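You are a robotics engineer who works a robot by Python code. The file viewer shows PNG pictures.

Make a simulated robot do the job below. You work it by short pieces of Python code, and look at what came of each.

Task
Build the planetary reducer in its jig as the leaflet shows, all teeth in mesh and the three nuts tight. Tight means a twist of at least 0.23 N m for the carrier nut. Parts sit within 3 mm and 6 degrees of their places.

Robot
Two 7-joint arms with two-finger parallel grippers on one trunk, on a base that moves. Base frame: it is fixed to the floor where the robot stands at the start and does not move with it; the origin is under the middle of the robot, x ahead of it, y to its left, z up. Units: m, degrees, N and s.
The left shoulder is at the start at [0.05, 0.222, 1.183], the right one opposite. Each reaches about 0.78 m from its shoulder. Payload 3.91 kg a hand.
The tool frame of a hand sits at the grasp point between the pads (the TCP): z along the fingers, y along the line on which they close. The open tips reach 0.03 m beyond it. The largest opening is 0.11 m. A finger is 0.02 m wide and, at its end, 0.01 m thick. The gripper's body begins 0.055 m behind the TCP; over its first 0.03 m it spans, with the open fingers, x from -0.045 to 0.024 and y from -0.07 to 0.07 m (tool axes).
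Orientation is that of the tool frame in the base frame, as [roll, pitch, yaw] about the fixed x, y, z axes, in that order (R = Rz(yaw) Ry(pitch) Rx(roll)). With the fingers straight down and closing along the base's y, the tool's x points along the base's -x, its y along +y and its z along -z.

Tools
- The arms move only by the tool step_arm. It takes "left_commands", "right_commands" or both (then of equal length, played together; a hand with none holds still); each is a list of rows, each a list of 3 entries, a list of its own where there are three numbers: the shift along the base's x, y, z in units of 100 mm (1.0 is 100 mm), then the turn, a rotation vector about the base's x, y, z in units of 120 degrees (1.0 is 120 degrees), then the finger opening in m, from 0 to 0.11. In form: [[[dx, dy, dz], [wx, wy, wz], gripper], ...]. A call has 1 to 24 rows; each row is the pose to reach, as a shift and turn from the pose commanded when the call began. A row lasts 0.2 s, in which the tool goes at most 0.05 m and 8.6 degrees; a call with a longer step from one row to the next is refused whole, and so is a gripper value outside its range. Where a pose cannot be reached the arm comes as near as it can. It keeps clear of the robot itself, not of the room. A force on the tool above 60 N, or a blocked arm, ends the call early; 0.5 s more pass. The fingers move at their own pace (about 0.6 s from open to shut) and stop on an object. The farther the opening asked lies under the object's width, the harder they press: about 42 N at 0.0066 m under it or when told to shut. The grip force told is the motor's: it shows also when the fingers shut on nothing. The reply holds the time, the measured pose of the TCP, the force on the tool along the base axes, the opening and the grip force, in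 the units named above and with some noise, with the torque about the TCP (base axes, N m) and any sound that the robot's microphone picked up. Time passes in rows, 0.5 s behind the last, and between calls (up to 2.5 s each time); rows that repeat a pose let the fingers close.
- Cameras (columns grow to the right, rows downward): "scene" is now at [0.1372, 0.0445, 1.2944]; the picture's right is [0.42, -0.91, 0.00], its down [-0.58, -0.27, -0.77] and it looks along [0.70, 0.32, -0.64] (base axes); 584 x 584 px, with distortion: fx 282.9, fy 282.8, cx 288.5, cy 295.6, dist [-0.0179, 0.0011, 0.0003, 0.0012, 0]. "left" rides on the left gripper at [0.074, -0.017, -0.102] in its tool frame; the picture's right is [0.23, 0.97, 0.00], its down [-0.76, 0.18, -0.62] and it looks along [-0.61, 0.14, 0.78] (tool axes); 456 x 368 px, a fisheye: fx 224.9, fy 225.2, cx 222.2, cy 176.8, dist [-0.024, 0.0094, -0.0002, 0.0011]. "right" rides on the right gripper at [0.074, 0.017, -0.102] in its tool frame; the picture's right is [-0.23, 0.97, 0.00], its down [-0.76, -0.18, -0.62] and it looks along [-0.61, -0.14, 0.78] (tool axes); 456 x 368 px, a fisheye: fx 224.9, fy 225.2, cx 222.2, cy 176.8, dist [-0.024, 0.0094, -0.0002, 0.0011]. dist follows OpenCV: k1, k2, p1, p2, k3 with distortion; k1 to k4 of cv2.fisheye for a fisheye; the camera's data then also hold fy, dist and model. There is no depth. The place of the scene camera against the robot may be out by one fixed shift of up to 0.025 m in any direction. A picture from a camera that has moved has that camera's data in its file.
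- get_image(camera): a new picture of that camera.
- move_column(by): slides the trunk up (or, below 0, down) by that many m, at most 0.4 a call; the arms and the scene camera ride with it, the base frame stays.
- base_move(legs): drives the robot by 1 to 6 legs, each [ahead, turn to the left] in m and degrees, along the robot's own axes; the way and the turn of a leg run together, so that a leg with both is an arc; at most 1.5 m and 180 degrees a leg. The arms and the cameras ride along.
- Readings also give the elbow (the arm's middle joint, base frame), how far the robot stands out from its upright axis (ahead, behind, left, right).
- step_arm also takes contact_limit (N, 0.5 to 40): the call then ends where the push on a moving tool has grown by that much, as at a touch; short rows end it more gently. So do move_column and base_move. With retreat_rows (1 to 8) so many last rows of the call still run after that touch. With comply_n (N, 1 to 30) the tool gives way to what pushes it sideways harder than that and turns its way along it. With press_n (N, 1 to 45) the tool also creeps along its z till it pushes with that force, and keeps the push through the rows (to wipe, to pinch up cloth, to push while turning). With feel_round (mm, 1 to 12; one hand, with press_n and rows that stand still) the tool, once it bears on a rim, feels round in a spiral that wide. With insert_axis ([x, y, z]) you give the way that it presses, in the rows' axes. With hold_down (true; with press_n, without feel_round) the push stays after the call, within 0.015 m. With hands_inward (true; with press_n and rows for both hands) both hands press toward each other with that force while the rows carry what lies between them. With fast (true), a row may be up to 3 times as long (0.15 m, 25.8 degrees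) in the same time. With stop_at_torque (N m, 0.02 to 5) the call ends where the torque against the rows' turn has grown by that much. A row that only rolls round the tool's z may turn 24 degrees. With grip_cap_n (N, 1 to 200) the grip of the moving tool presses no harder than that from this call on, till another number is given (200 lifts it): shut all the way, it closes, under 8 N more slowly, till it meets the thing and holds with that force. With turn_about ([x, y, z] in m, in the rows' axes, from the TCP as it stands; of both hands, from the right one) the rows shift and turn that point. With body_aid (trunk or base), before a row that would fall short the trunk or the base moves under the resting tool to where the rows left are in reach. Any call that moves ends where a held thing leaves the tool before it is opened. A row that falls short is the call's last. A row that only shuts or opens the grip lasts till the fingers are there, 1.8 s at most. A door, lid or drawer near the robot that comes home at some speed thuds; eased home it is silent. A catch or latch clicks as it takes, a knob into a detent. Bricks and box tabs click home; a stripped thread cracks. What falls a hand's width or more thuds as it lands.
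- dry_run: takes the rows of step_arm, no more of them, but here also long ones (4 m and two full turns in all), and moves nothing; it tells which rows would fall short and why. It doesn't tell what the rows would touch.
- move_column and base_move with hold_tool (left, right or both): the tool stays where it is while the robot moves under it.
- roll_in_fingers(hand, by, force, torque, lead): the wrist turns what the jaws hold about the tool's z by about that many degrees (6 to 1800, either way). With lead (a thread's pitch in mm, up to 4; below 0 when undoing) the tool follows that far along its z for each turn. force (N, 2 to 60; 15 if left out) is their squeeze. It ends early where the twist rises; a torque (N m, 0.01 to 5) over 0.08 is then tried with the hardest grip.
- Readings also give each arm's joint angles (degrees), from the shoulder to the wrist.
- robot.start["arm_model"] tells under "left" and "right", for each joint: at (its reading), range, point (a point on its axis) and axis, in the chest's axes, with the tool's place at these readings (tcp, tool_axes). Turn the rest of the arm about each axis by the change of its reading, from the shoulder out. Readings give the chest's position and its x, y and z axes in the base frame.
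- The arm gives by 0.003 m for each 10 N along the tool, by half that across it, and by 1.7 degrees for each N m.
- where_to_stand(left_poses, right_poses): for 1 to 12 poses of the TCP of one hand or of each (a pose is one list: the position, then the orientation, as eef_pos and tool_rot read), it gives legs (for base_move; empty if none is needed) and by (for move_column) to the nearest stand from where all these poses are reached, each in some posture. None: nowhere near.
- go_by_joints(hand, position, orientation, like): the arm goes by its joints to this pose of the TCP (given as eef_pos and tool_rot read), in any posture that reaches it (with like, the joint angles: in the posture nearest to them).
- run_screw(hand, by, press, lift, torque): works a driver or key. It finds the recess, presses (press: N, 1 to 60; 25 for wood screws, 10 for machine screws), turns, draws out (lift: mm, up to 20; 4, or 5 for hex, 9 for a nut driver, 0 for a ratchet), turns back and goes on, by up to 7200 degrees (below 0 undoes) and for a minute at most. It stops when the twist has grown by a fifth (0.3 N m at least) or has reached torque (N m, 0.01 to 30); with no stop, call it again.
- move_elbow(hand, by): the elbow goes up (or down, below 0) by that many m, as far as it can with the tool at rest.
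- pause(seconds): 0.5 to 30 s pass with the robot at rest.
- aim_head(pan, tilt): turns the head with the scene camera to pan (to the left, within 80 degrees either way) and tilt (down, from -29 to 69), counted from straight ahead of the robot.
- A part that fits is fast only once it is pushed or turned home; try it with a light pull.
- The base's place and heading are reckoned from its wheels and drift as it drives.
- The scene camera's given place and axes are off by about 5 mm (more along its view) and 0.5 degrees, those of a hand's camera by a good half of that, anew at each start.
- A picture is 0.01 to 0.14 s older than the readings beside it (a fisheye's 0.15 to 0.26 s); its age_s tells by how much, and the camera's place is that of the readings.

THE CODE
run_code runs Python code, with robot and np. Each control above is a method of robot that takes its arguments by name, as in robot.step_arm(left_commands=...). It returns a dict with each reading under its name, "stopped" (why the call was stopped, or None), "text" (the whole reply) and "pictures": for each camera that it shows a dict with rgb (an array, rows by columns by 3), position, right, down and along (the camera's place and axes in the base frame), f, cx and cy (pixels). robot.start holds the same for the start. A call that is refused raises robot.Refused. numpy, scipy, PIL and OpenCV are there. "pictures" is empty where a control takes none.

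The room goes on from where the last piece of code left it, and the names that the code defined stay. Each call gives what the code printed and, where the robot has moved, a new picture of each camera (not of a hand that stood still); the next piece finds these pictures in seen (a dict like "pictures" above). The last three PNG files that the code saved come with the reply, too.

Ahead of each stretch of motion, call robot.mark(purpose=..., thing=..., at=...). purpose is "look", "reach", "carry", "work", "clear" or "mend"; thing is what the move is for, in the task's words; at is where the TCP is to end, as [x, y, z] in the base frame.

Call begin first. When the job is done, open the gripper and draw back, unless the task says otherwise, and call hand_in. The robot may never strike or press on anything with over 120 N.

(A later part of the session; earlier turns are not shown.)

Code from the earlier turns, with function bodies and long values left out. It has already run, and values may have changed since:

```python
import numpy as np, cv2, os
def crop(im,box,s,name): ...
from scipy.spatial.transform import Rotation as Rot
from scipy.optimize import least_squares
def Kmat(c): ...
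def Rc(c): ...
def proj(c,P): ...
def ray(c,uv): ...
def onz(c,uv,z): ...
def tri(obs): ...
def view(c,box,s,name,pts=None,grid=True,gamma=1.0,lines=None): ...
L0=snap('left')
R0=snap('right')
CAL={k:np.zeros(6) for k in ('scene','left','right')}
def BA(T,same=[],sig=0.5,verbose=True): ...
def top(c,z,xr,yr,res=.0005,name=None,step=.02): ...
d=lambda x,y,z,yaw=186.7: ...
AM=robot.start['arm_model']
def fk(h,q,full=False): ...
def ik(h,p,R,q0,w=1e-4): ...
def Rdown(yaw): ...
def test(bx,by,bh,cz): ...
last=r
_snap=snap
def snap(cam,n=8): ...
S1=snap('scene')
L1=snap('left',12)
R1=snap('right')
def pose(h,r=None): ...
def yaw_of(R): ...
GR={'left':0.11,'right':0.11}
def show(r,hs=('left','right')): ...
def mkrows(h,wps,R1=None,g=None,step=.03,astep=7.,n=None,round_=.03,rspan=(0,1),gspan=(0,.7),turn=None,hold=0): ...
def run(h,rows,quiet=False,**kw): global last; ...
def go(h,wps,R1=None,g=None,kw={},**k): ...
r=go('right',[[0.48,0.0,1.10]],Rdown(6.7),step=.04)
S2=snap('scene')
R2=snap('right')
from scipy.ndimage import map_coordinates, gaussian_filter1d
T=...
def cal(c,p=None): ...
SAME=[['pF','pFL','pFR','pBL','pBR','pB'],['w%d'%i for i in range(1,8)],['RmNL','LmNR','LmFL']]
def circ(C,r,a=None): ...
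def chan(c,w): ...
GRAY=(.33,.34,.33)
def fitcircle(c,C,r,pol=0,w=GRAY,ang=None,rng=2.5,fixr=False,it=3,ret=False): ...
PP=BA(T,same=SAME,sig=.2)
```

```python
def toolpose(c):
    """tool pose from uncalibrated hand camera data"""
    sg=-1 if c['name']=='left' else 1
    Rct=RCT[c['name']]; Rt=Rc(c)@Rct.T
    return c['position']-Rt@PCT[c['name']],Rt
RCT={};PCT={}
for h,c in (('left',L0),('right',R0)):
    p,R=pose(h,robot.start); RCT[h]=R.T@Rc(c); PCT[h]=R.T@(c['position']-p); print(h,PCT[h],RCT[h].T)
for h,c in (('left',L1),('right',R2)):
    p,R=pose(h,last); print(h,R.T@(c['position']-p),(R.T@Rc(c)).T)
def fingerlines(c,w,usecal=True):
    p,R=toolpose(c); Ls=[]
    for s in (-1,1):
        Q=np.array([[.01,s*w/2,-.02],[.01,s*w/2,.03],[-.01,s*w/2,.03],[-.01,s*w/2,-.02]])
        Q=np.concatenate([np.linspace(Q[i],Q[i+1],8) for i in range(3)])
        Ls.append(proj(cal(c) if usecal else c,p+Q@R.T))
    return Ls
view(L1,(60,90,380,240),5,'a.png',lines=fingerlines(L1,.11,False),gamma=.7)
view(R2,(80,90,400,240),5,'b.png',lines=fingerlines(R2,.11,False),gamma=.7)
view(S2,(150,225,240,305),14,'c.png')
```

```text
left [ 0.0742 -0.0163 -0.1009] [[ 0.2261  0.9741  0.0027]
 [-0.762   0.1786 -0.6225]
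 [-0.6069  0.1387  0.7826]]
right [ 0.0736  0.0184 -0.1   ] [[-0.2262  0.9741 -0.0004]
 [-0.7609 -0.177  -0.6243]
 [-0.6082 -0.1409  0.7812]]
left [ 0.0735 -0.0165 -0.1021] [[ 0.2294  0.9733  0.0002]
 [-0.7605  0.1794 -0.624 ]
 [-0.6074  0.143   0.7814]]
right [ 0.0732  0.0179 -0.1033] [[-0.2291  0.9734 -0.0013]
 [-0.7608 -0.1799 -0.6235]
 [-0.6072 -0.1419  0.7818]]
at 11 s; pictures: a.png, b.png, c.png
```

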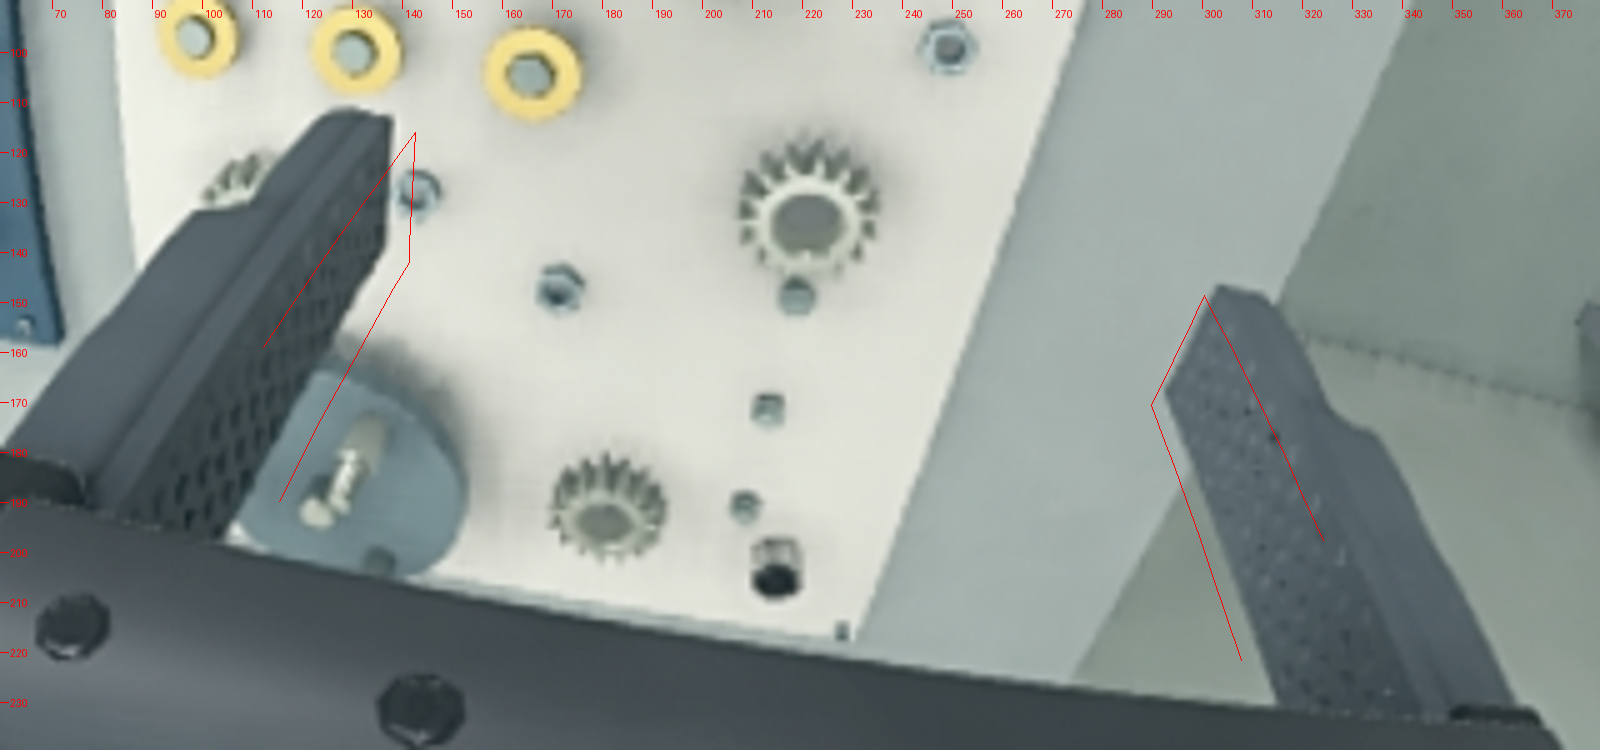

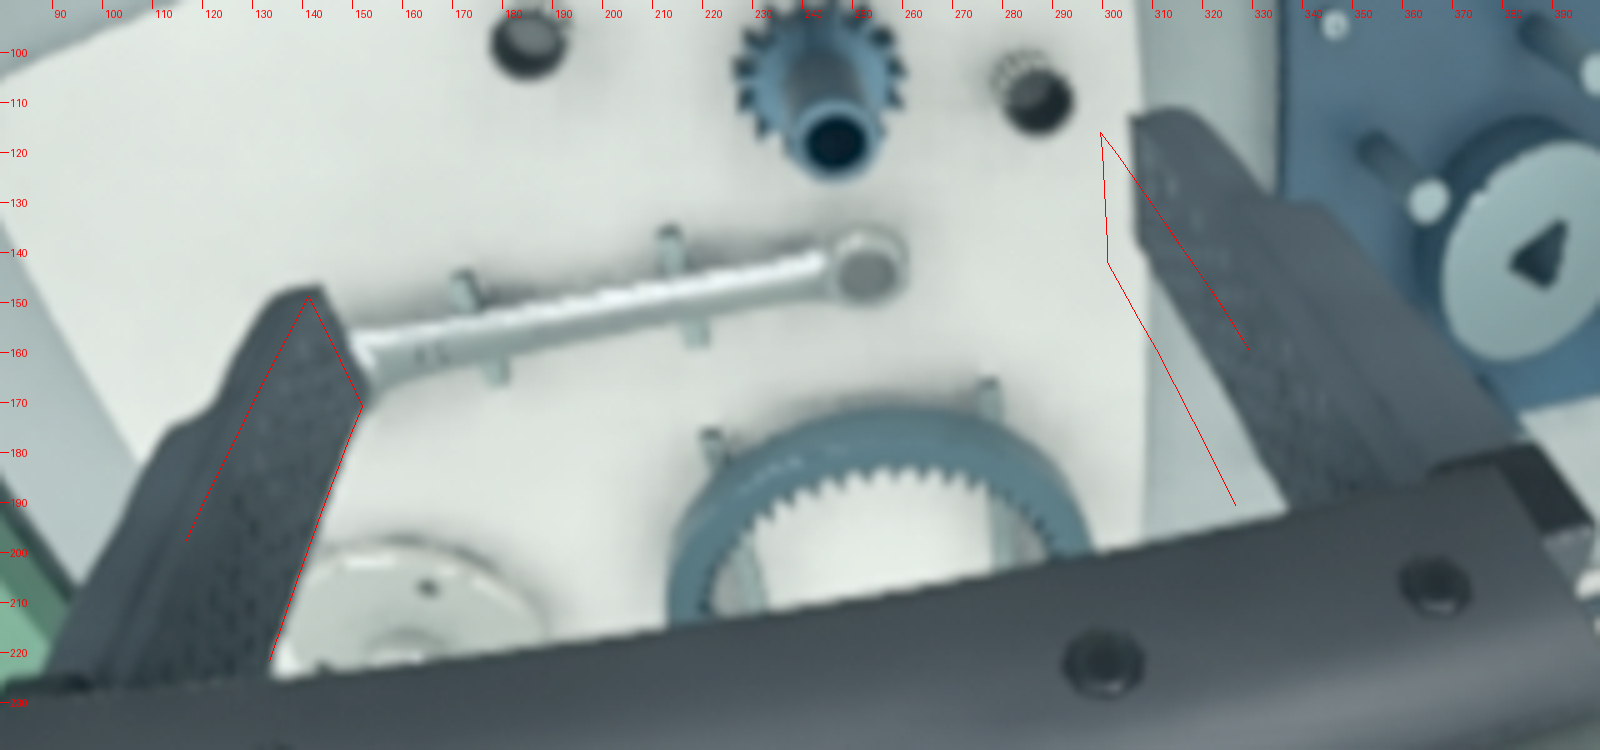

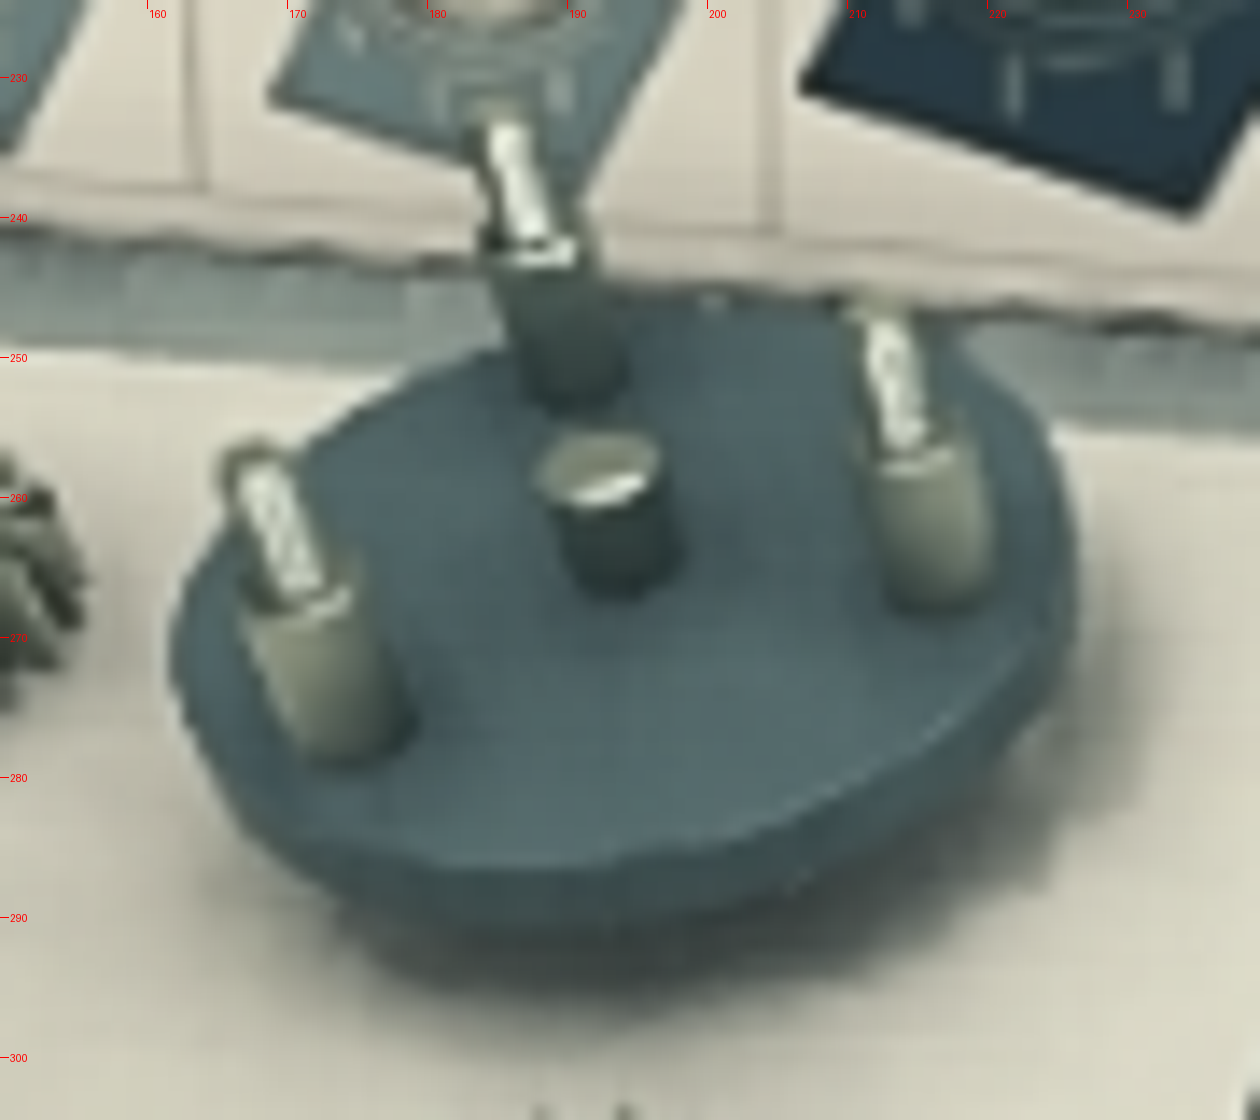

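```python
def rel(h,c,r):
    p,R=pose(h,r); return R.T@(c['position']-p), np.degrees(Rot.from_matrix(RCT[h].T@R.T@Rc(c)).as_rotvec())
print(last['pictures'].keys(), seen.keys())
for h in last['pictures']:
    if h!='scene': print(h,last['pictures'][h]['position'],rel(h,last['pictures'][h],last))
print('seen',seen['right']['position'],rel('right',seen['right'],last))
print('R2',R2['position'],rel('right',R2,last))
for h in ('left','right'):
    c=snap(h,1); print(h,c['position'],rel(h,c,last))
print(S1['position'],S2['position'],snap('scene',1)['position'])
print(last['text'])
for h in ('left','right'):
    p,R=fk(h,last[h+'_joint angles']); A=np.array(last['chest axes']).T
    print(h,np.array(last['chest position'])+A@p)
print(os.listdir('.'))
```

```text
dict_keys([]) dict_keys(['scene', 'right', 'left'])
seen [0.4048 0.0097 1.2027] (array([ 0.0732,  0.0179, -0.1033]), array([ 0.0579, -0.0662,  0.1622]))
R2 [0.4048 0.0097 1.2027] (array([ 0.0732,  0.0179, -0.1033]), array([ 0.0579, -0.0662,  0.1622]))
left [0.3325 0.6433 1.2552] (array([ 0.0735, -0.0164, -0.1021]), array([-0.111 ,  0.2159, -0.0725]))
right [0.4048 0.0097 1.2027] (array([ 0.0732,  0.0179, -0.1033]), array([ 0.0579, -0.0662,  0.1622]))
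[0.3091 0.2784 1.2853] [0.3092 0.2785 1.2848] [0.3092 0.2785 1.2848]
clock: 10.8
left_eef_pos: [0.4042, 0.6669, 1.1533]
left_tool_rot: [179.9, 0.1, -174.5]
left_ft_force: [0.4, 0.6, -0.3]
left_wrist_torque: [0.01, -0.01, 0.01]
left_width: 0.1102
left_gripper_force: 0.1
left_joint angles: [27.8, 120.9, -11.4, 121.3, 123.2, -91.4, 21.1]
left_elbow: [0.1197, 0.7312, 1.3241]
right_eef_pos: [0.4792, 0.0001, 1.0992]
right_tool_rot: [-179.9, -0.2, -173.4]
right_ft_force: [1.0, -0.3, 0.4]
right_wrist_torque: [0.02, -0.04, 0.04]
right_width: 0.1097
right_gripper_force: 0.0
right_joint angles: [103.3, 77.5, -77.8, 134.3, -69.6, 105.8, -121.1]
right_elbow: [0.3473, -0.2416, 1.2048]
right joints allow a turn about the tool's z of: [290.0, -50.0]
trunk travel left (down, up): [-0.425, 0.057]
robot x, y, heading: [0.172, 0.2491, 5.4]
stands out: [0.331, 0.293, 0.551, 0.572]
chest position: [0.1707, 0.2504, 1.1819]
chest axes: [[0.9955, 0.0949, 0.0], [-0.0949, 0.9955, 0.0], [0.0, 0.0, 1.0]]
head pan, tilt: [8.1, 45.0]
left [0.4047 0.6664 1.1518]
right [ 0.4797 -0.0011  1.0995]
['now.json', '.link', '.new', 'a.png', '.mark', 'c.png', '.shown', 'printed.txt', 'pics', 'b.png']
at 11 s; pictures: none, as the robot has not moved
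```

```python
A,_=tri([(cal(S2),(167.7,257.4)),(cal(L1),(122.9,192.5))]); print(A,_)
st=onz(cal(S2),[(167.7,257.4),(185.2,232.4),(212.6,246.4)],A[2]); print(st,st.mean(0))
cc=st.mean(0); print([ (np.linalg.norm((s-cc)[:2]),np.degrees(np.arctan2(*(s-cc)[[1,0]]))) for s in st])
def zat(c,uv,xy):
    r=ray(cal(c),uv)[0]; o=cal(c)['position']; t=((np.array(xy[:2])-o[:2])@r[:2])/(r[:2]@r[:2]); return o+t*r
print('centre pin top',zat(S2,(192.4,257.7),cc),'base',zat(S2,(193.6,263.8),cc))
print('pin base',zat(S2,(174.5,275.5),st[0]),zat(S2,(216.3,265.3),st[2]),'shoulder',zat(S2,(170.5,265.5),st[0]),zat(S2,(214.2,255.8),st[2]))
J=np.mean([PP[k] for k in SAME[0]],0); print('jig',J,[(round(np.linalg.norm((PP[k]-J)[:2]),4),round(np.degrees(np.arctan2(*(PP[k]-J)[[1,0]])),1)) for k in SAME[0]])
for z in (.918,.92,.922):
    print([fitcircle(c,[J[0],J[1],z],.041,pol=1,rng=4) for c in (S2,R1,R2,L1)])
top(S2,.92,(.53,.635),(.23,.335),.00012,'a.png',.01);top(R1,.92,(.53,.635),(.23,.335),.00012,'b.png',.01)
top(S2,.914,(.58,.78),(.45,.65),.00025,'c.png',.02);
```

```text
[0.6362 0.5565 0.9724] [array([ 0.3, -2.3]), array([ 0.5, -2.1])]
[[0.6304 0.5536 0.9724]
 [0.7061 0.5621 0.9724]
 [0.6766 0.4929 0.9724]] [0.671  0.5362 0.9724]
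[(np.float64(0.04416680278290205), np.float64(156.8225166453363)), (np.float64(0.04360181998502978), np.float64(36.50143518410539)), (np.float64(0.04367391224086856), np.float64(-82.69507615789243))]
centre pin top [0.6708 0.5365 0.9443] base [0.67   0.5375 0.9304]
pin base [0.6302 0.5539 0.9322] [0.6758 0.4941 0.9303] shoulder [0.6301 0.554  0.9551] [0.676  0.4938 0.9522]
jig [0.583  0.2827 0.9329] [(np.float64(0.0762), np.float64(-173.8)), (np.float64(0.0763), np.float64(126.1)), (np.float64(0.0764), np.float64(-113.4)), (np.float64(0.0767), np.float64(65.9)), (np.float64(0.0768), np.float64(-53.9)), (np.float64(0.075), np.float64(6.6))]
[(array([0.5826, 0.2825, 0.918 ]), np.float64(0.04411538358138239), np.float64(0.1488746220125454)), (array([0.5836, 0.2824, 0.918 ]), np.float64(0.04468385862182521), np.float64(0.069660266143667)), (array([0.5844, 0.2837, 0.918 ]), np.float64(0.045072975288435534), np.float64(0.12894559877618852)), (array([0.5837, 0.2825, 0.918 ]), np.float64(0.044568349482133375), np.float64(0.06868557539861253))]
[(array([0.581 , 0.2824, 0.92  ]), np.float64(0.0438611133528163), np.float64(0.14861004461297084)), (array([0.5826, 0.2828, 0.92  ]), np.float64(0.0444221010890535), np.float64(0.07306946435885908)), (array([0.5831, 0.2818, 0.92  ]), np.float64(0.044758605392641065), np.float64(0.1284864874592751)), (array([0.5822, 0.2847, 0.92  ]), np.float64(0.04431455155713158), np.float64(0.06802433361912731))]
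[(array([0.5794, 0.2823, 0.922 ]), np.float64(0.04360617331028223), np.float64(0.1418342222886843)), (array([0.5817, 0.2832, 0.922 ]), np.float64(0.04416834466660675), np.float64(0.06965966265836676)), (array([0.5819, 0.2799, 0.922 ]), np.float64(0.044438325844617904), np.float64(0.12826669760393383)), (array([0.5807, 0.2869, 0.922 ]), np.float64(0.0440336327037396), np.float64(0.09837888958732269))]
at 11 s; pictures: a.png, b.png, c.png
```

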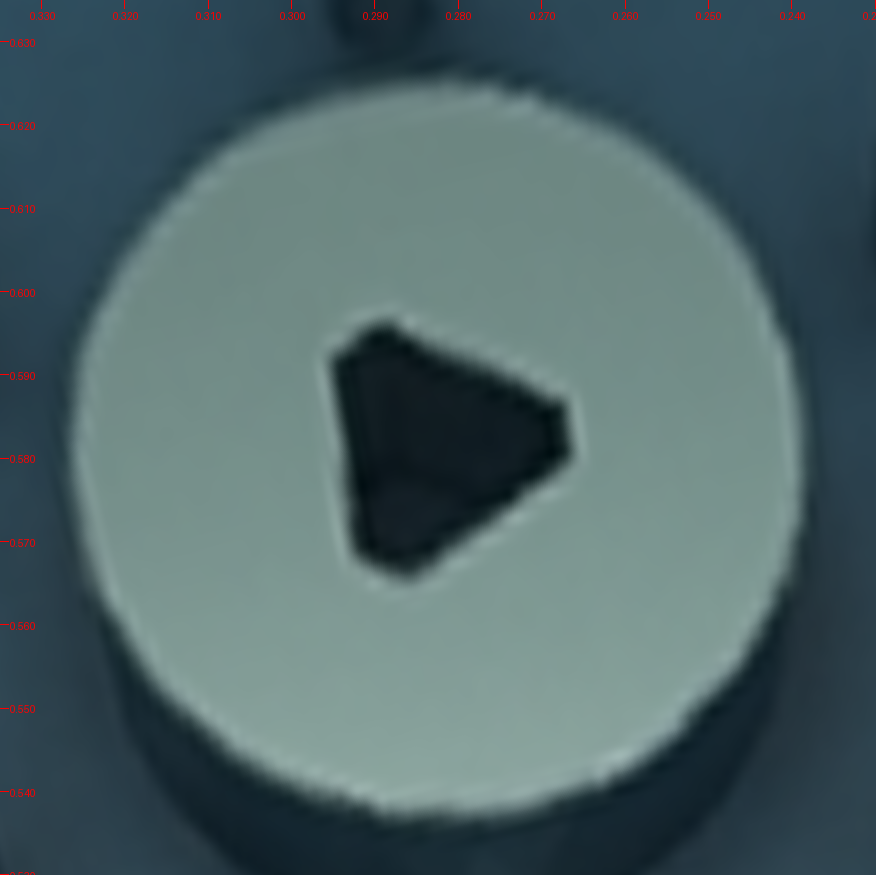

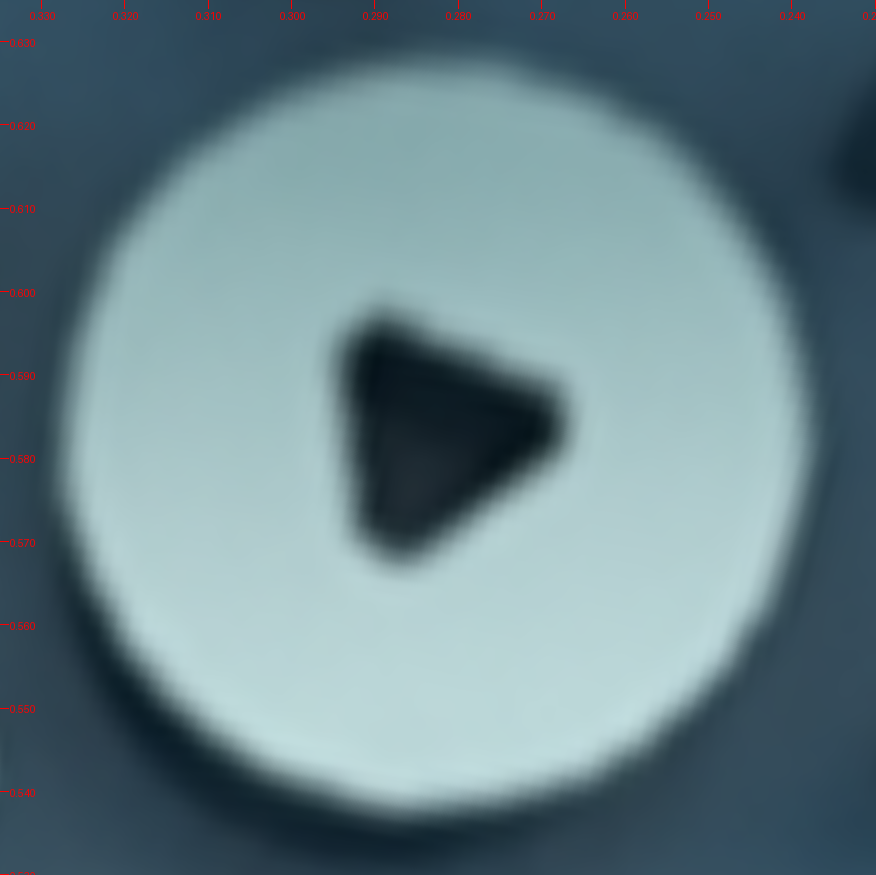

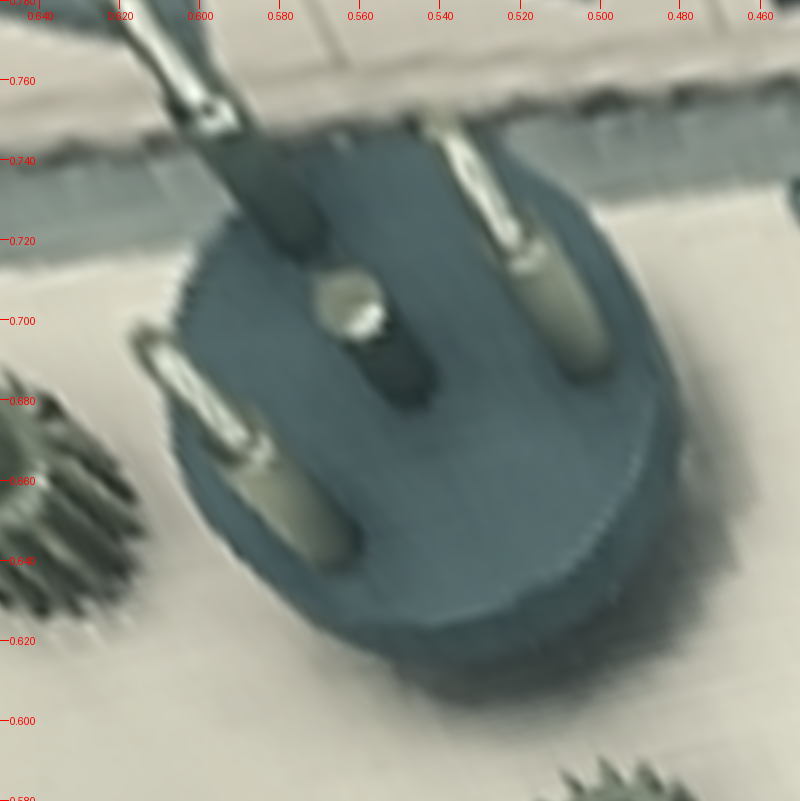

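```python
def intool(c,uv,axis,val,usecal=False):
    p,R=toolpose(c); cc=cal(c) if usecal else c
    o=R.T@(cc['position']-p); r=ray(cc,uv)@R; t=(val-o[axis])/r[:,axis]; return o+r*t[:,None]
print(intool(L1,[(302.5,146.3),(313,150),(324,171),(335,177),(360,230)],0,.0105))
print(intool(L1,[(137.6,112.6),(124,111.6),(110,129),(98,131.5),(60,178)],0,.0105))
print('leaflet',onz(cal(S2),[(121.8,238.5),(295.8,252)],.886))
print(onz(cal(S2),[(111,96),(307.3,98.5)],1.13),onz(cal(S2),[(111,96),(307.3,98.5)],1.16))
rows=mkrows('left',[[0.68,0.544,1.02]],Rdown(6.3),g=.04,step=.04)
print(robot.dry_run(left_commands=rows)['text'])
```

```text
[[ 0.0105  0.0578  0.0337]
 [ 0.0105  0.0664  0.0323]
 [ 0.0105  0.0654  0.0065]
 [ 0.0105  0.0729  0.0024]
 [ 0.0105  0.0708 -0.0417]]
[[ 0.0105 -0.0597  0.0331]
 [ 0.0105 -0.0691  0.0316]
 [ 0.0105 -0.068   0.0062]
 [ 0.0105 -0.0737  0.0015]
 [ 0.0105 -0.0734 -0.0402]]
leaflet [[0.7655 0.7879 0.886 ]
 [0.8074 0.373  0.886 ]]
[[0.9832 0.8626 1.13  ]
 [1.0269 0.4007 1.13  ]] [[0.8306 0.7259 1.16  ]
 [0.8644 0.3693 1.16  ]]
every row is in reach
at 11 s; pictures: scene
```

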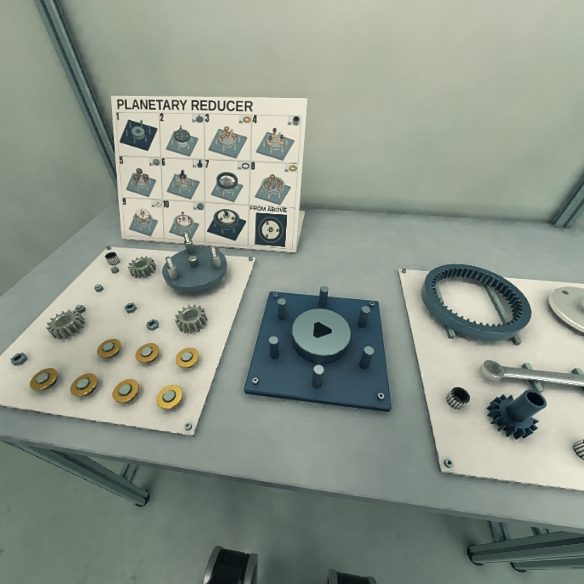

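```python
def snap(cam,n=8):
    c=_snap(cam,n); c['name']=cam; c['read']={k:v for k,v in last.items() if k not in('pictures','text')}; return c
robot.mark(purpose="reach",thing="carrier",at=[0.68,0.544,0.955])
r=go('left',[[0.68,0.544,1.02]],Rdown(6.3),g=.032,step=.04,gspan=(.3,1))
L3=snap('left',12); print(rel('left',L3,last))
view(L3,(0,0,456,240),4,'a.png')
view(L3,(140,70,320,220),8,'b.png')
```

```text
t 13.5 stopped: None
  left [0.6806, 0.543, 1.0182] [-180.0, 0.0, -174.0] F [-0.2, -0.3, -0.2] T [0.01, 0.0, 0.0] w 0.0325 g 0.1 q [-64.7, 146.6, 51.3, 76.1, 117.3, -73.3, 32.0]
  > left joints allow a turn about the tool's z of: [200.0, -140.0]
(array([ 0.0739, -0.0156, -0.1033]), array([-0.0181,  0.0829, -0.0024]))
at 13 s; pictures: scene, left, a.png, b.png
```

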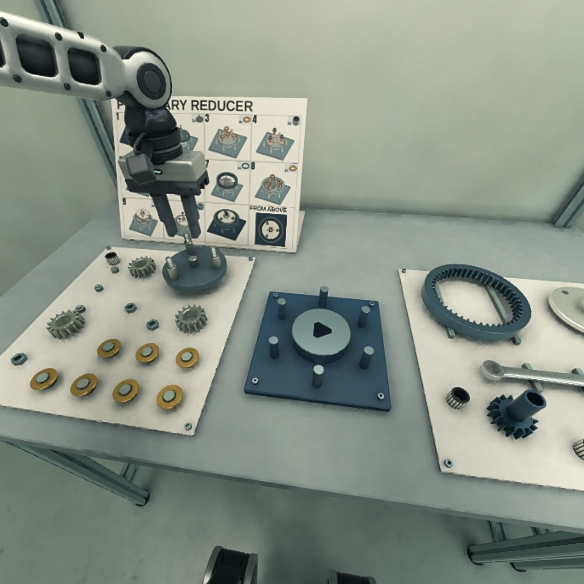

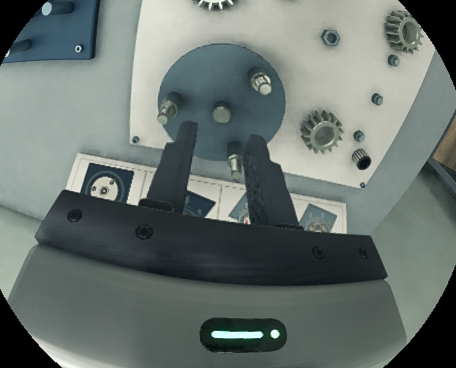

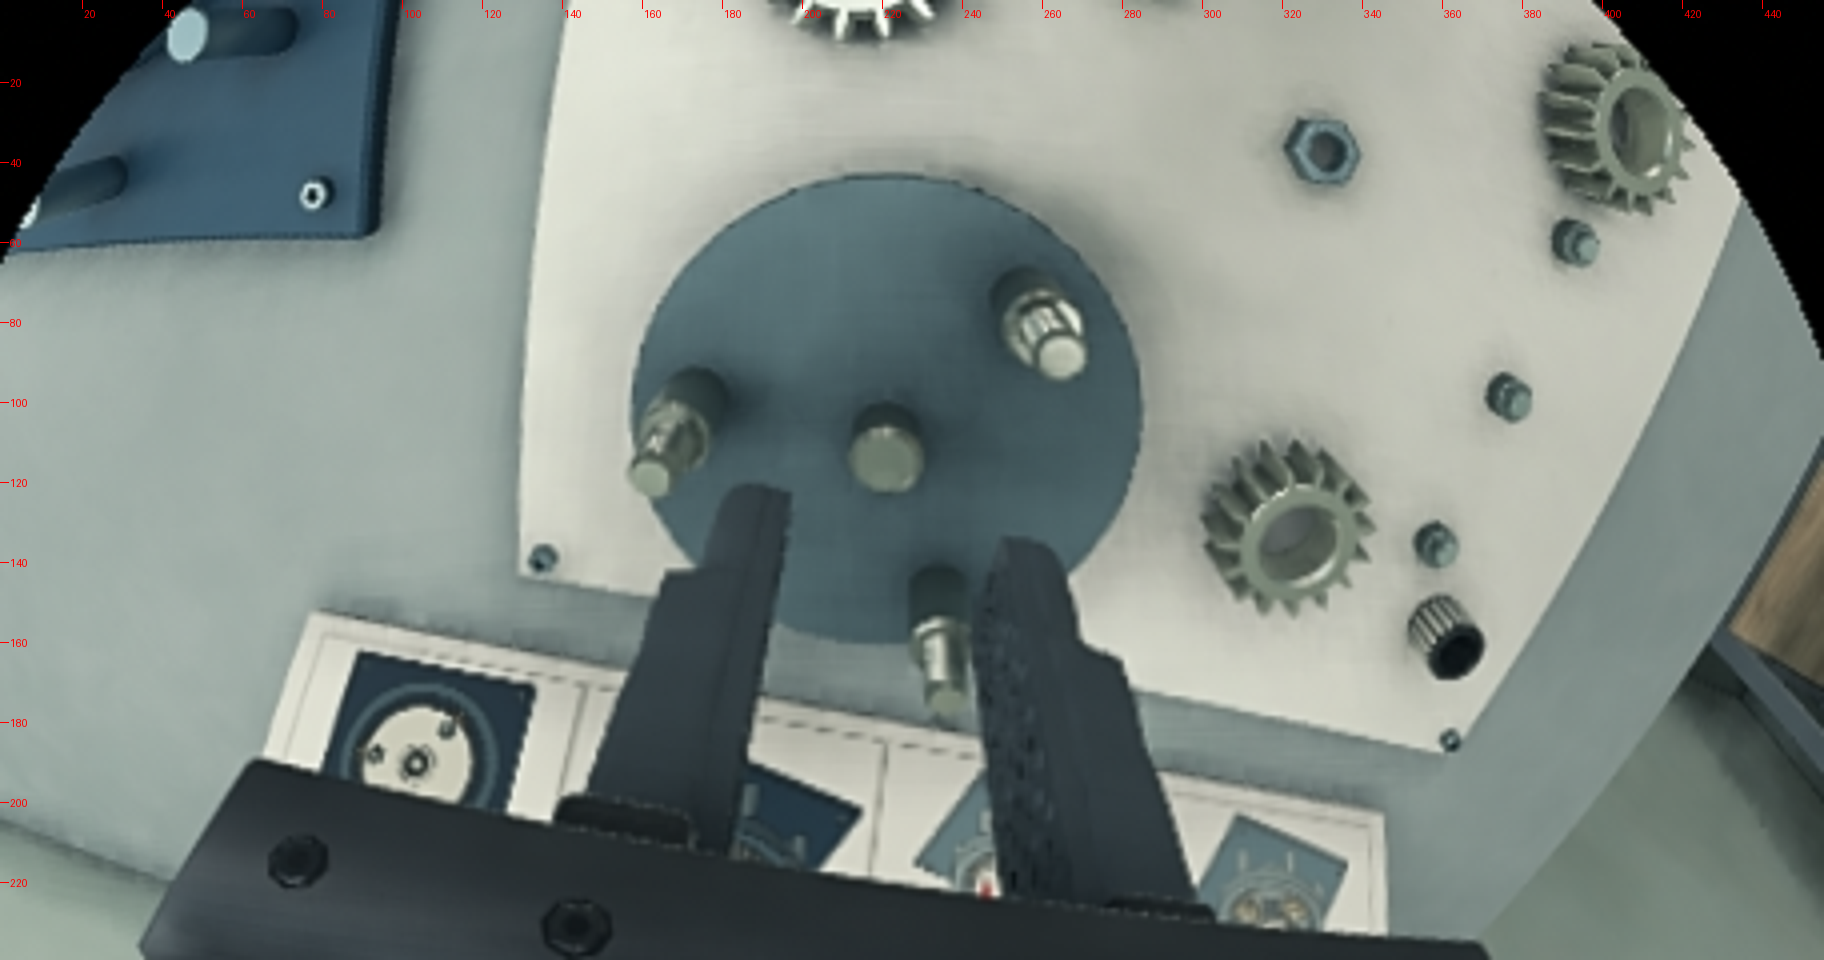

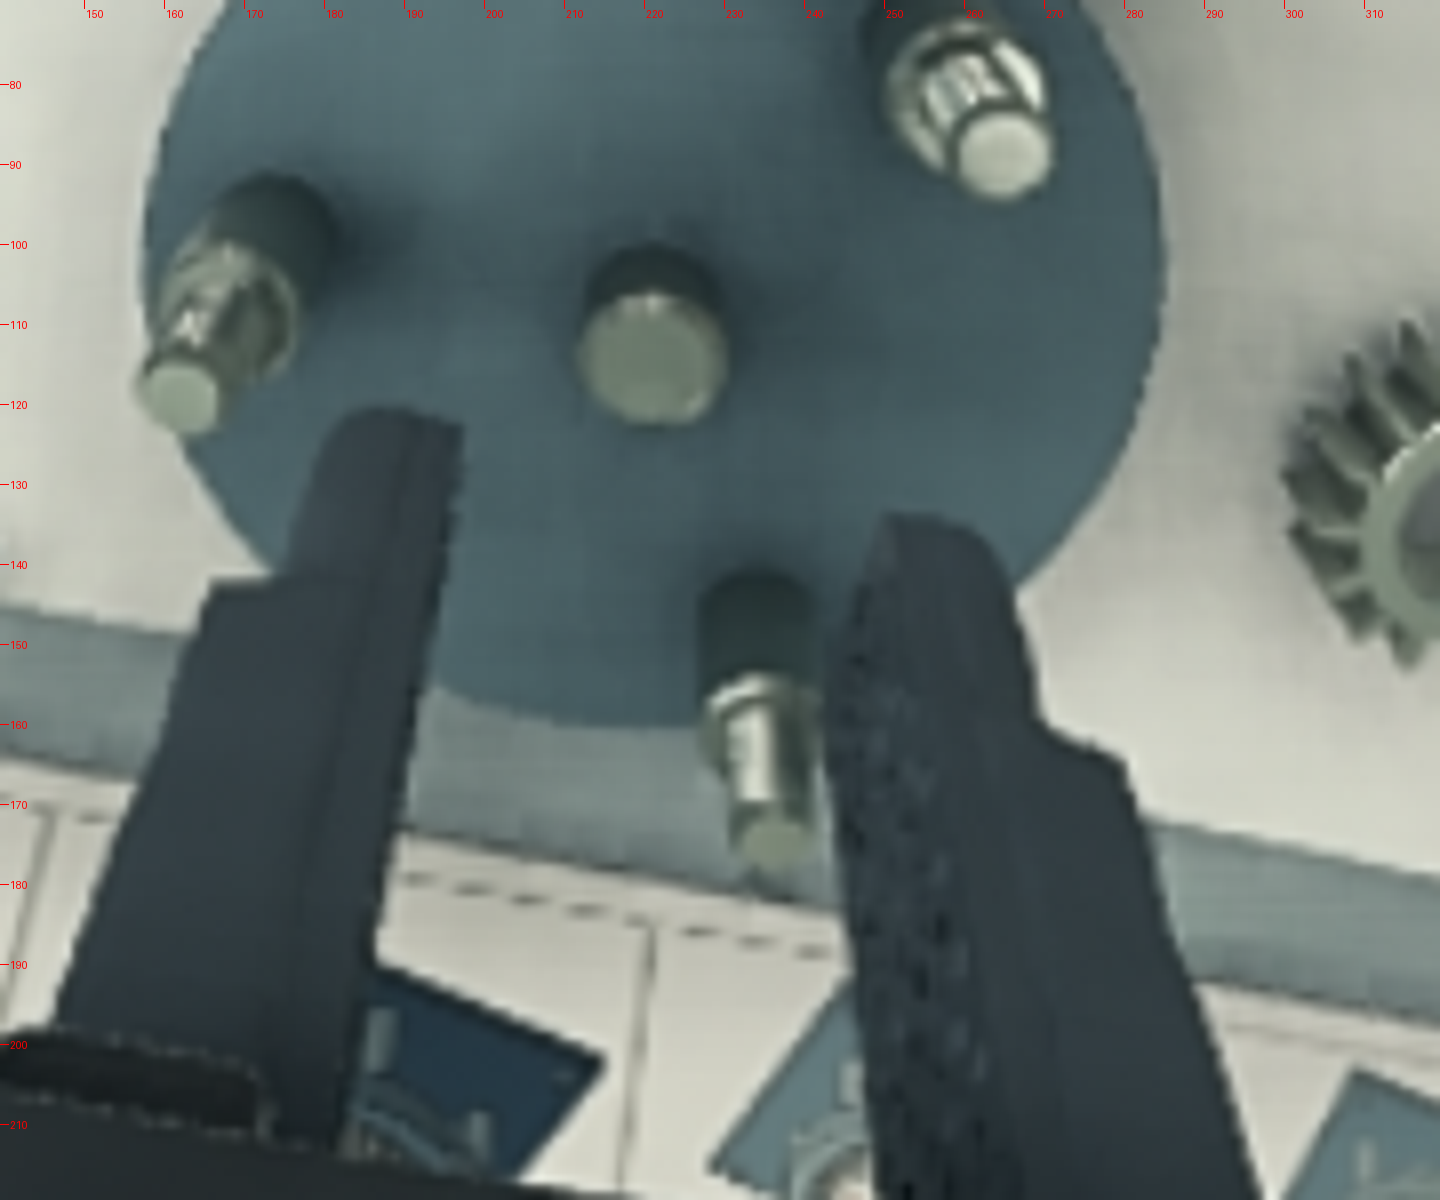

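```python
def dry(h,wps,R1=None,**k):
    return robot.dry_run(**{h+'_commands':mkrows(h,wps,R1,**k)})['text']
print(dry('left',[[0.68,0.544,0.955]]))
print(dry('left',[[0.68,0.544,0.955],[.68,.544,1.03],[.583,.283,1.03],[.583,.283,.95]]))
print(dry('left',[[.583,.283,1.03]]))
def tochest(p,R):
    A=np.array(last['chest axes']).T; return A.T@(np.array(p)-last['chest position']),A.T@R
def tobase(p):
    A=np.array(last['chest axes']).T; return A@p+last['chest position']
for P in ([.68,.544,1.02],[.68,.544,.955],[.583,.283,1.03],[.583,.283,.95],[.44,.46,.93],[.42,.65,.93]):
    for q0 in (last['left_joint angles'],[85,40,-95,90,88,-80,40]):
        q,e=ik('left',*tochest(P,Rdown(6.3)),q0); print(P,np.round(q),round(e,4),tobase(fk('left',q,True)[2][3]))
```

```text
left hand would fall short: row 2, 3 (row 2: joint 1, 2 at its end (1 is at the shoulder); short by 0.018 m and 0.0 degrees; another posture of the arm reaches the last pose; with body_aid the robot looks for a place from which the rows are in reach)
left hand would fall short: row 3, 4, 8, 9, 10, 11, 12, 13, 14, 15, 16, 17, 18, 19 (row 3: joint 1, 2 at its end (1 is at the shoulder); short by 0.009 m and 0.0 degrees; another posture of the arm reaches the last pose; with body_aid the robot looks for a place from which the rows are in reach)
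left hand would fall short: row 4, 5, 6, 7, 8, 9, 10, 11, 12 (row 4: joint 1, 2 at its end (1 is at the shoulder); short by 0.019 m and 0.0 degrees; another posture of the arm reaches the last pose; with body_aid the robot looks for a place from which the rows are in reach)
[0.68, 0.544, 1.02] [-65. 146.  52.  76. 117. -74.  32.] 0.0001 [0.4212 0.65   1.2816]
[0.68, 0.544, 1.02] [ 97.  40. -97.  76.  96. -89.  37.] 0.0 [0.4217 0.6728 1.2129]
[0.68, 0.544, 0.955] [-66. 147.  42.  81. 118. -60.  33.] 0.0127 [0.4246 0.6492 1.275 ]
[0.68, 0.544, 0.955] [ 88.  40. -94.  76.  89. -85.  37.] 0.0 [0.4232 0.6729 1.1724]
[0.583, 0.283, 1.03] [-66. 147.  71. 114. 105. -62.  77.] 0.0827 [0.4244 0.6445 1.2838]
[0.583, 0.283, 1.03] [103.  13. -98.  93. 102. -84.  79.] 0.0 [0.4812 0.552  1.2452]
[0.583, 0.283, 0.95] [-66. 147.  59. 117.  99. -49.  78.] 0.1017 [0.4249 0.6461 1.2798]
[0.583, 0.283, 0.95] [ 91.  13. -99.  93.  90. -81.  81.] 0.0 [0.4878 0.552  1.1842]
[0.44, 0.46, 0.93] [-58. 138.  38. 138.  85. -54.  87.] 0.0 [0.3828 0.6855 1.291 ]
[0.44, 0.46, 0.93] [ 82.  58. -97. 138.  76. -84.  82.] 0.0 [0.35   0.732  1.1555]
[0.42, 0.65, 0.93] [-32.  76.  24. 129.  76. -91.  34.] 0.0 [0.1551 0.7645 1.1218]
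[0.42, 0.65, 0.93] [  6. 101. -27. 129.  86. -67.  37.] 0.0 [0.1842 0.7695 1.2358]
at 13 s; pictures: scene
```

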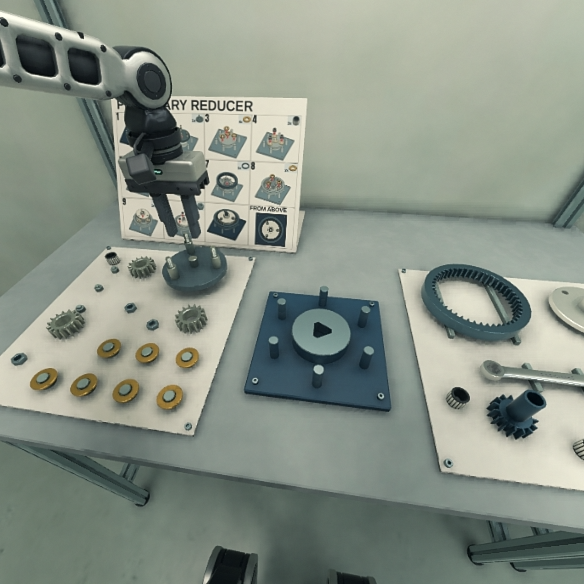

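```python
def jpath(h,qa,qb,n=9):
    for t in np.linspace(0,1,n):
        q=np.array(qa)*(1-t)+np.array(qb)*t; p,R,pts=fk(h,q,True); print(np.round(q),tobase(p),'tilt',round(np.degrees(np.arccos(-R[2,2])),1),'elbow',tobase(pts[3]))
qc=last['left_joint angles']; qt=[97,40,-97,76,96,-89,37]
jpath('left',qc,qt)
for P in ([.50,.62,1.08],[.45,.62,1.08],[.45,.70,1.08]):
    q=np.array(qc,float)
    for t in np.linspace(0,1,6)[1:]:
        q,e=ik('left',*tochest(np.array([.68,.544,1.02])*(1-t)+t*np.array(P),Rdown(6.3)),q)
    print(P,e); jpath('left',q,qt,7)
```

```text
[-65. 147.  51.  76. 117. -73.  32.] [0.6802 0.5421 1.0194] tilt 0.1 elbow [0.4216 0.6488 1.2826]
[-44. 133.  33.  76. 115. -75.  33.] [0.642  0.7175 1.095 ] tilt 10.0 elbow [0.3392 0.6997 1.3234]
[-24. 120.  14.  76. 112. -77.  33.] [0.5554 0.8367 1.1129] tilt 10.7 elbow [0.2552 0.7381 1.3154]
[ -4. 107.  -4.  76. 109. -79.  34.] [0.4841 0.8838 1.0637] tilt 6.9 elbow [0.1979 0.7629 1.2661]
[ 16.  93. -23.  76. 107. -81.  34.] [0.4711 0.8615 0.9855] tilt 12.3 elbow [0.1861 0.7738 1.1982]
[ 36.  80. -41.  76. 104. -83.  35.] [0.5143 0.7883 0.9286] tilt 20.6 elbow [0.222  0.7704 1.1407]
[ 57.  67. -60.  76. 101. -85.  36.] [0.5806 0.6923 0.9194] tilt 23.2 elbow [0.2907 0.7525 1.1187]
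[ 77.  53. -78.  76.  99. -87.  36.] [0.6387 0.6038 0.9536] tilt 16.6 elbow [0.3662 0.7201 1.1437]
[ 97.  40. -97.  76.  96. -89.  37.] [0.6791 0.5463 1.0174] tilt 0.2 elbow [0.4208 0.6742 1.211 ]
[0.5, 0.62, 1.08] 8.959500206551072e-06
code18:4: RuntimeWarning: invalid value encountered in arccos
  q=np.array(qa)*(1-t)+np.array(qb)*t; p,R,pts=fk(h,q,True); print(np.round(q),tobase(p),'tilt',round(np.degrees(np.arccos(-R[2,2])),1),'elbow',tobase(pts[3]))
[-20. 118.  24. 116. 114. -80.  35.] [0.5  0.62 1.08] tilt nan elbow [0.2418 0.7416 1.3133]
[ -1. 105.   3. 109. 111. -81.  35.] [0.4924 0.6885 1.0654] tilt 8.8 elbow [0.1929 0.7645 1.26  ]
[ 19.  92. -17. 103. 108. -83.  36.] [0.4993 0.7058 1.022 ] tilt 18.1 elbow [0.1881 0.7741 1.1931]
[ 38.  79. -37.  96. 105. -84.  36.] [0.5335 0.6754 0.9792] tilt 24.9 elbow [0.2274 0.7697 1.1393]
[ 58.  66. -57.  89. 102. -86.  36.] [0.5829 0.6188 0.9605] tilt 25.6 elbow [0.2955 0.7512 1.1204]
[ 77.  53. -77.  83.  99. -87.  37.] [0.6325 0.5671 0.9721] tilt 17.4 elbow [0.3683 0.719  1.1461]
[ 97.  40. -97.  76.  96. -89.  37.] [0.6791 0.5463 1.0174] tilt 0.2 elbow [0.4208 0.6742 1.211 ]
[0.45, 0.62, 1.08] 9.495691366447825e-06
[ -0. 114.   7. 126. 113. -81.  37.] [0.45 0.62 1.08] tilt nan elbow [0.1939 0.7484 1.3059]
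[ 16. 101. -10. 118. 110. -83.  37.] [0.4676 0.6571 1.0603] tilt 10.7 elbow [0.1752 0.7676 1.2428]
[ 32.  89. -28. 109. 107. -84.  37.] [0.4961 0.6619 1.0253] tilt 19.6 elbow [0.1932 0.7744 1.1818]
[ 48.  77. -45. 101. 105. -85.  37.] [0.5382 0.6363 0.9932] tilt 24.6 elbow [0.242  0.7681 1.1405]
[ 65.  65. -62.  93. 102. -86.  37.] [0.586  0.5948 0.9771] tilt 23.6 elbow [0.3077 0.7489 1.1307]
[ 81.  52. -80.  84.  99. -88.  37.] [0.633  0.5588 0.9829] tilt 15.5 elbow [0.3729 0.7171 1.1559]
[ 97.  40. -97.  76.  96. -89.  37.] [0.6791 0.5463 1.0174] tilt 0.2 elbow [0.4208 0.6742 1.211 ]
[0.45, 0.7, 1.08] 6.20158593537708e-06
[ 13. 114. -11. 115. 112. -82.  20.] [0.45 0.7  1.08] tilt nan elbow [0.1672 0.7487 1.3009]
[ 27. 101. -26. 109. 109. -83.  23.] [0.4641 0.7142 1.0439] tilt 10.3 elbow [0.1652 0.7678 1.2366]
[ 41.  89. -40. 102. 107. -85.  26.] [0.496  0.6992 1.0048] tilt 18.2 elbow [0.1942 0.7744 1.1805]
[ 55.  77. -54.  96. 104. -86.  28.] [0.5409 0.6616 0.9773] tilt 22.2 elbow [0.2471 0.768  1.1453]
[ 69.  65. -68.  89. 101. -87.  31.] [0.5895 0.6142 0.9689] tilt 20.9 elbow [0.3117 0.7487 1.1387]
[ 83.  52. -83.  83.  99. -88.  34.] [0.6358 0.572  0.9814] tilt 13.5 elbow [0.3739 0.717  1.1622]
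[ 97.  40. -97.  76.  96. -89.  37.] [0.6791 0.5463 1.0174] tilt 0.2 elbow [0.4208 0.6742 1.211 ]
at 13 s; pictures: none, as the robot has not moved
```

```python
def iks(h,P,R,q0,j,val):
    p,RR=tochest(P,R); rg=np.array(AM[h]['range'])
    def f(q):
        pp,Rq=fk(h,q); return np.r_[pp-p,0.2*Rot.from_matrix(Rq@RR.T).as_rotvec(),1e-4*(q[j]-val)]
    s=least_squares(f,np.clip(q0,rg[:,0]+1,rg[:,1]-1),bounds=(rg[:,0],rg[:,1])); return s.x,np.linalg.norm(f(s.x)[:6])
for P in ([.52,.66,1.08],[.50,.70,1.08],[.52,.72,1.06],[.55,.68,1.08]):
    for j1 in (50,70,90):
        q,e=iks('left',P,Rdown(6.3),[j1,70,-j1,100,100,-85,30],0,j1)
        pts=np.array([tobase(fk('left',np.array(qc)*(1-t)+q*t)[0]) for t in np.linspace(0,1,21)])
        a,b=pts[0],pts[-1]; tt=np.clip((pts-a)@(b-a)/((b-a)@(b-a)),0,1); dev=np.linalg.norm(pts-a-tt[:,None]*(b-a),axis=1).max()
        print(P,np.round(q),round(e,4),'dev',round(dev,3),'minz',pts[:,2].min().round(3),'maxy',pts[:,1].max().round(3))
```

```text
[0.52, 0.66, 1.08] [  64.   71.  -41.  107.   89. -115.   33.] 0.0001 dev 0.158 minz 1.019 maxy 0.808
[0.52, 0.66, 1.08] [  70.   73.  -49.  107.   91. -112.   33.] 0.0 dev 0.164 minz 1.019 maxy 0.812
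[0.52, 0.66, 1.08] [  90.   76.  -73.  107.   95. -106.   33.] 0.0 dev 0.182 minz 1.019 maxy 0.827
[0.5, 0.7, 1.08] [  53.   76.  -30.  106.   88. -115.   26.] 0.0 dev 0.117 minz 1.019 maxy 0.806
[0.5, 0.7, 1.08] [  70.   80.  -51.  106.   92. -109.   26.] 0.0 dev 0.134 minz 1.019 maxy 0.82
[0.5, 0.7, 1.08] [  90.   82.  -73.  106.   95. -106.   26.] 0.0 dev 0.155 minz 1.019 maxy 0.837
[0.52, 0.72, 1.06] [  50.   72.  -28.  100.   82. -114.   20.] 0.0 dev 0.129 minz 1.019 maxy 0.829
[0.52, 0.72, 1.06] [  70.   78.  -54.  100.   89. -106.   21.] 0.0 dev 0.148 minz 1.019 maxy 0.843
[0.52, 0.72, 1.06] [  90.   80.  -78.  100.   92. -102.   21.] 0.0 dev 0.168 minz 1.019 maxy 0.858
[0.55, 0.68, 1.08] [  69.   67.  -46.   98.   85. -115.   27.] 0.0002 dev 0.179 minz 1.019 maxy 0.836
[0.55, 0.68, 1.08] [  70.   68.  -48.   98.   85. -114.   27.] 0.0 dev 0.18 minz 1.019 maxy 0.837
[0.55, 0.68, 1.08] [  90.   72.  -74.   98.   92. -106.   28.] 0.0 dev 0.196 minz 1.019 maxy 0.849
at 13 s; pictures: none, as the robot has not moved
```

```python
P=[.52,.70,1.07]; q,e=iks('left',P,Rdown(6.3),[70,70,-60,100,100,-85,30],0,72); print(q,e)
robot.mark(purpose="mend",thing="left shoulder at its joint limits: change posture to reach the carrier and jig",at=P)
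r=robot.go_by_joints(hand='left',position=P,orientation=[180,0,-173.7],like=np.round(q,1).tolist()); last=r; show(r,('left',))
L4=snap('left',12); print(rel('left',L4,last))
print(dry('left',[[0.68,0.544,1.02],[0.68,0.544,0.955]]))
print(dry('left',[[0.68,0.544,1.02],[.583,.283,1.03],[.583,.283,.95]],step=.04))
view(L4,(0,0,456,240),4,'a.png')
```

```text
[  72.0003   76.8623  -54.4936  102.3349   89.8283 -108.384    25.035 ] 3.754351413441611e-09
t 18.5 stopped: None
  left [0.521, 0.699, 1.0697] [179.9, -0.2, -173.7] F [0.0, -0.2, -0.5] T [0.02, 0.03, 0.01] w 0.0325 g 0.0 q [68.5, 76.1, -50.3, 102.5, 88.9, -109.5, 25.3]
(array([ 0.075 , -0.0157, -0.1029]), array([-0.1072,  0.1031,  0.0941]))
every row is in reach
every row is in reach
at 18 s; pictures: scene, left, a.png
```

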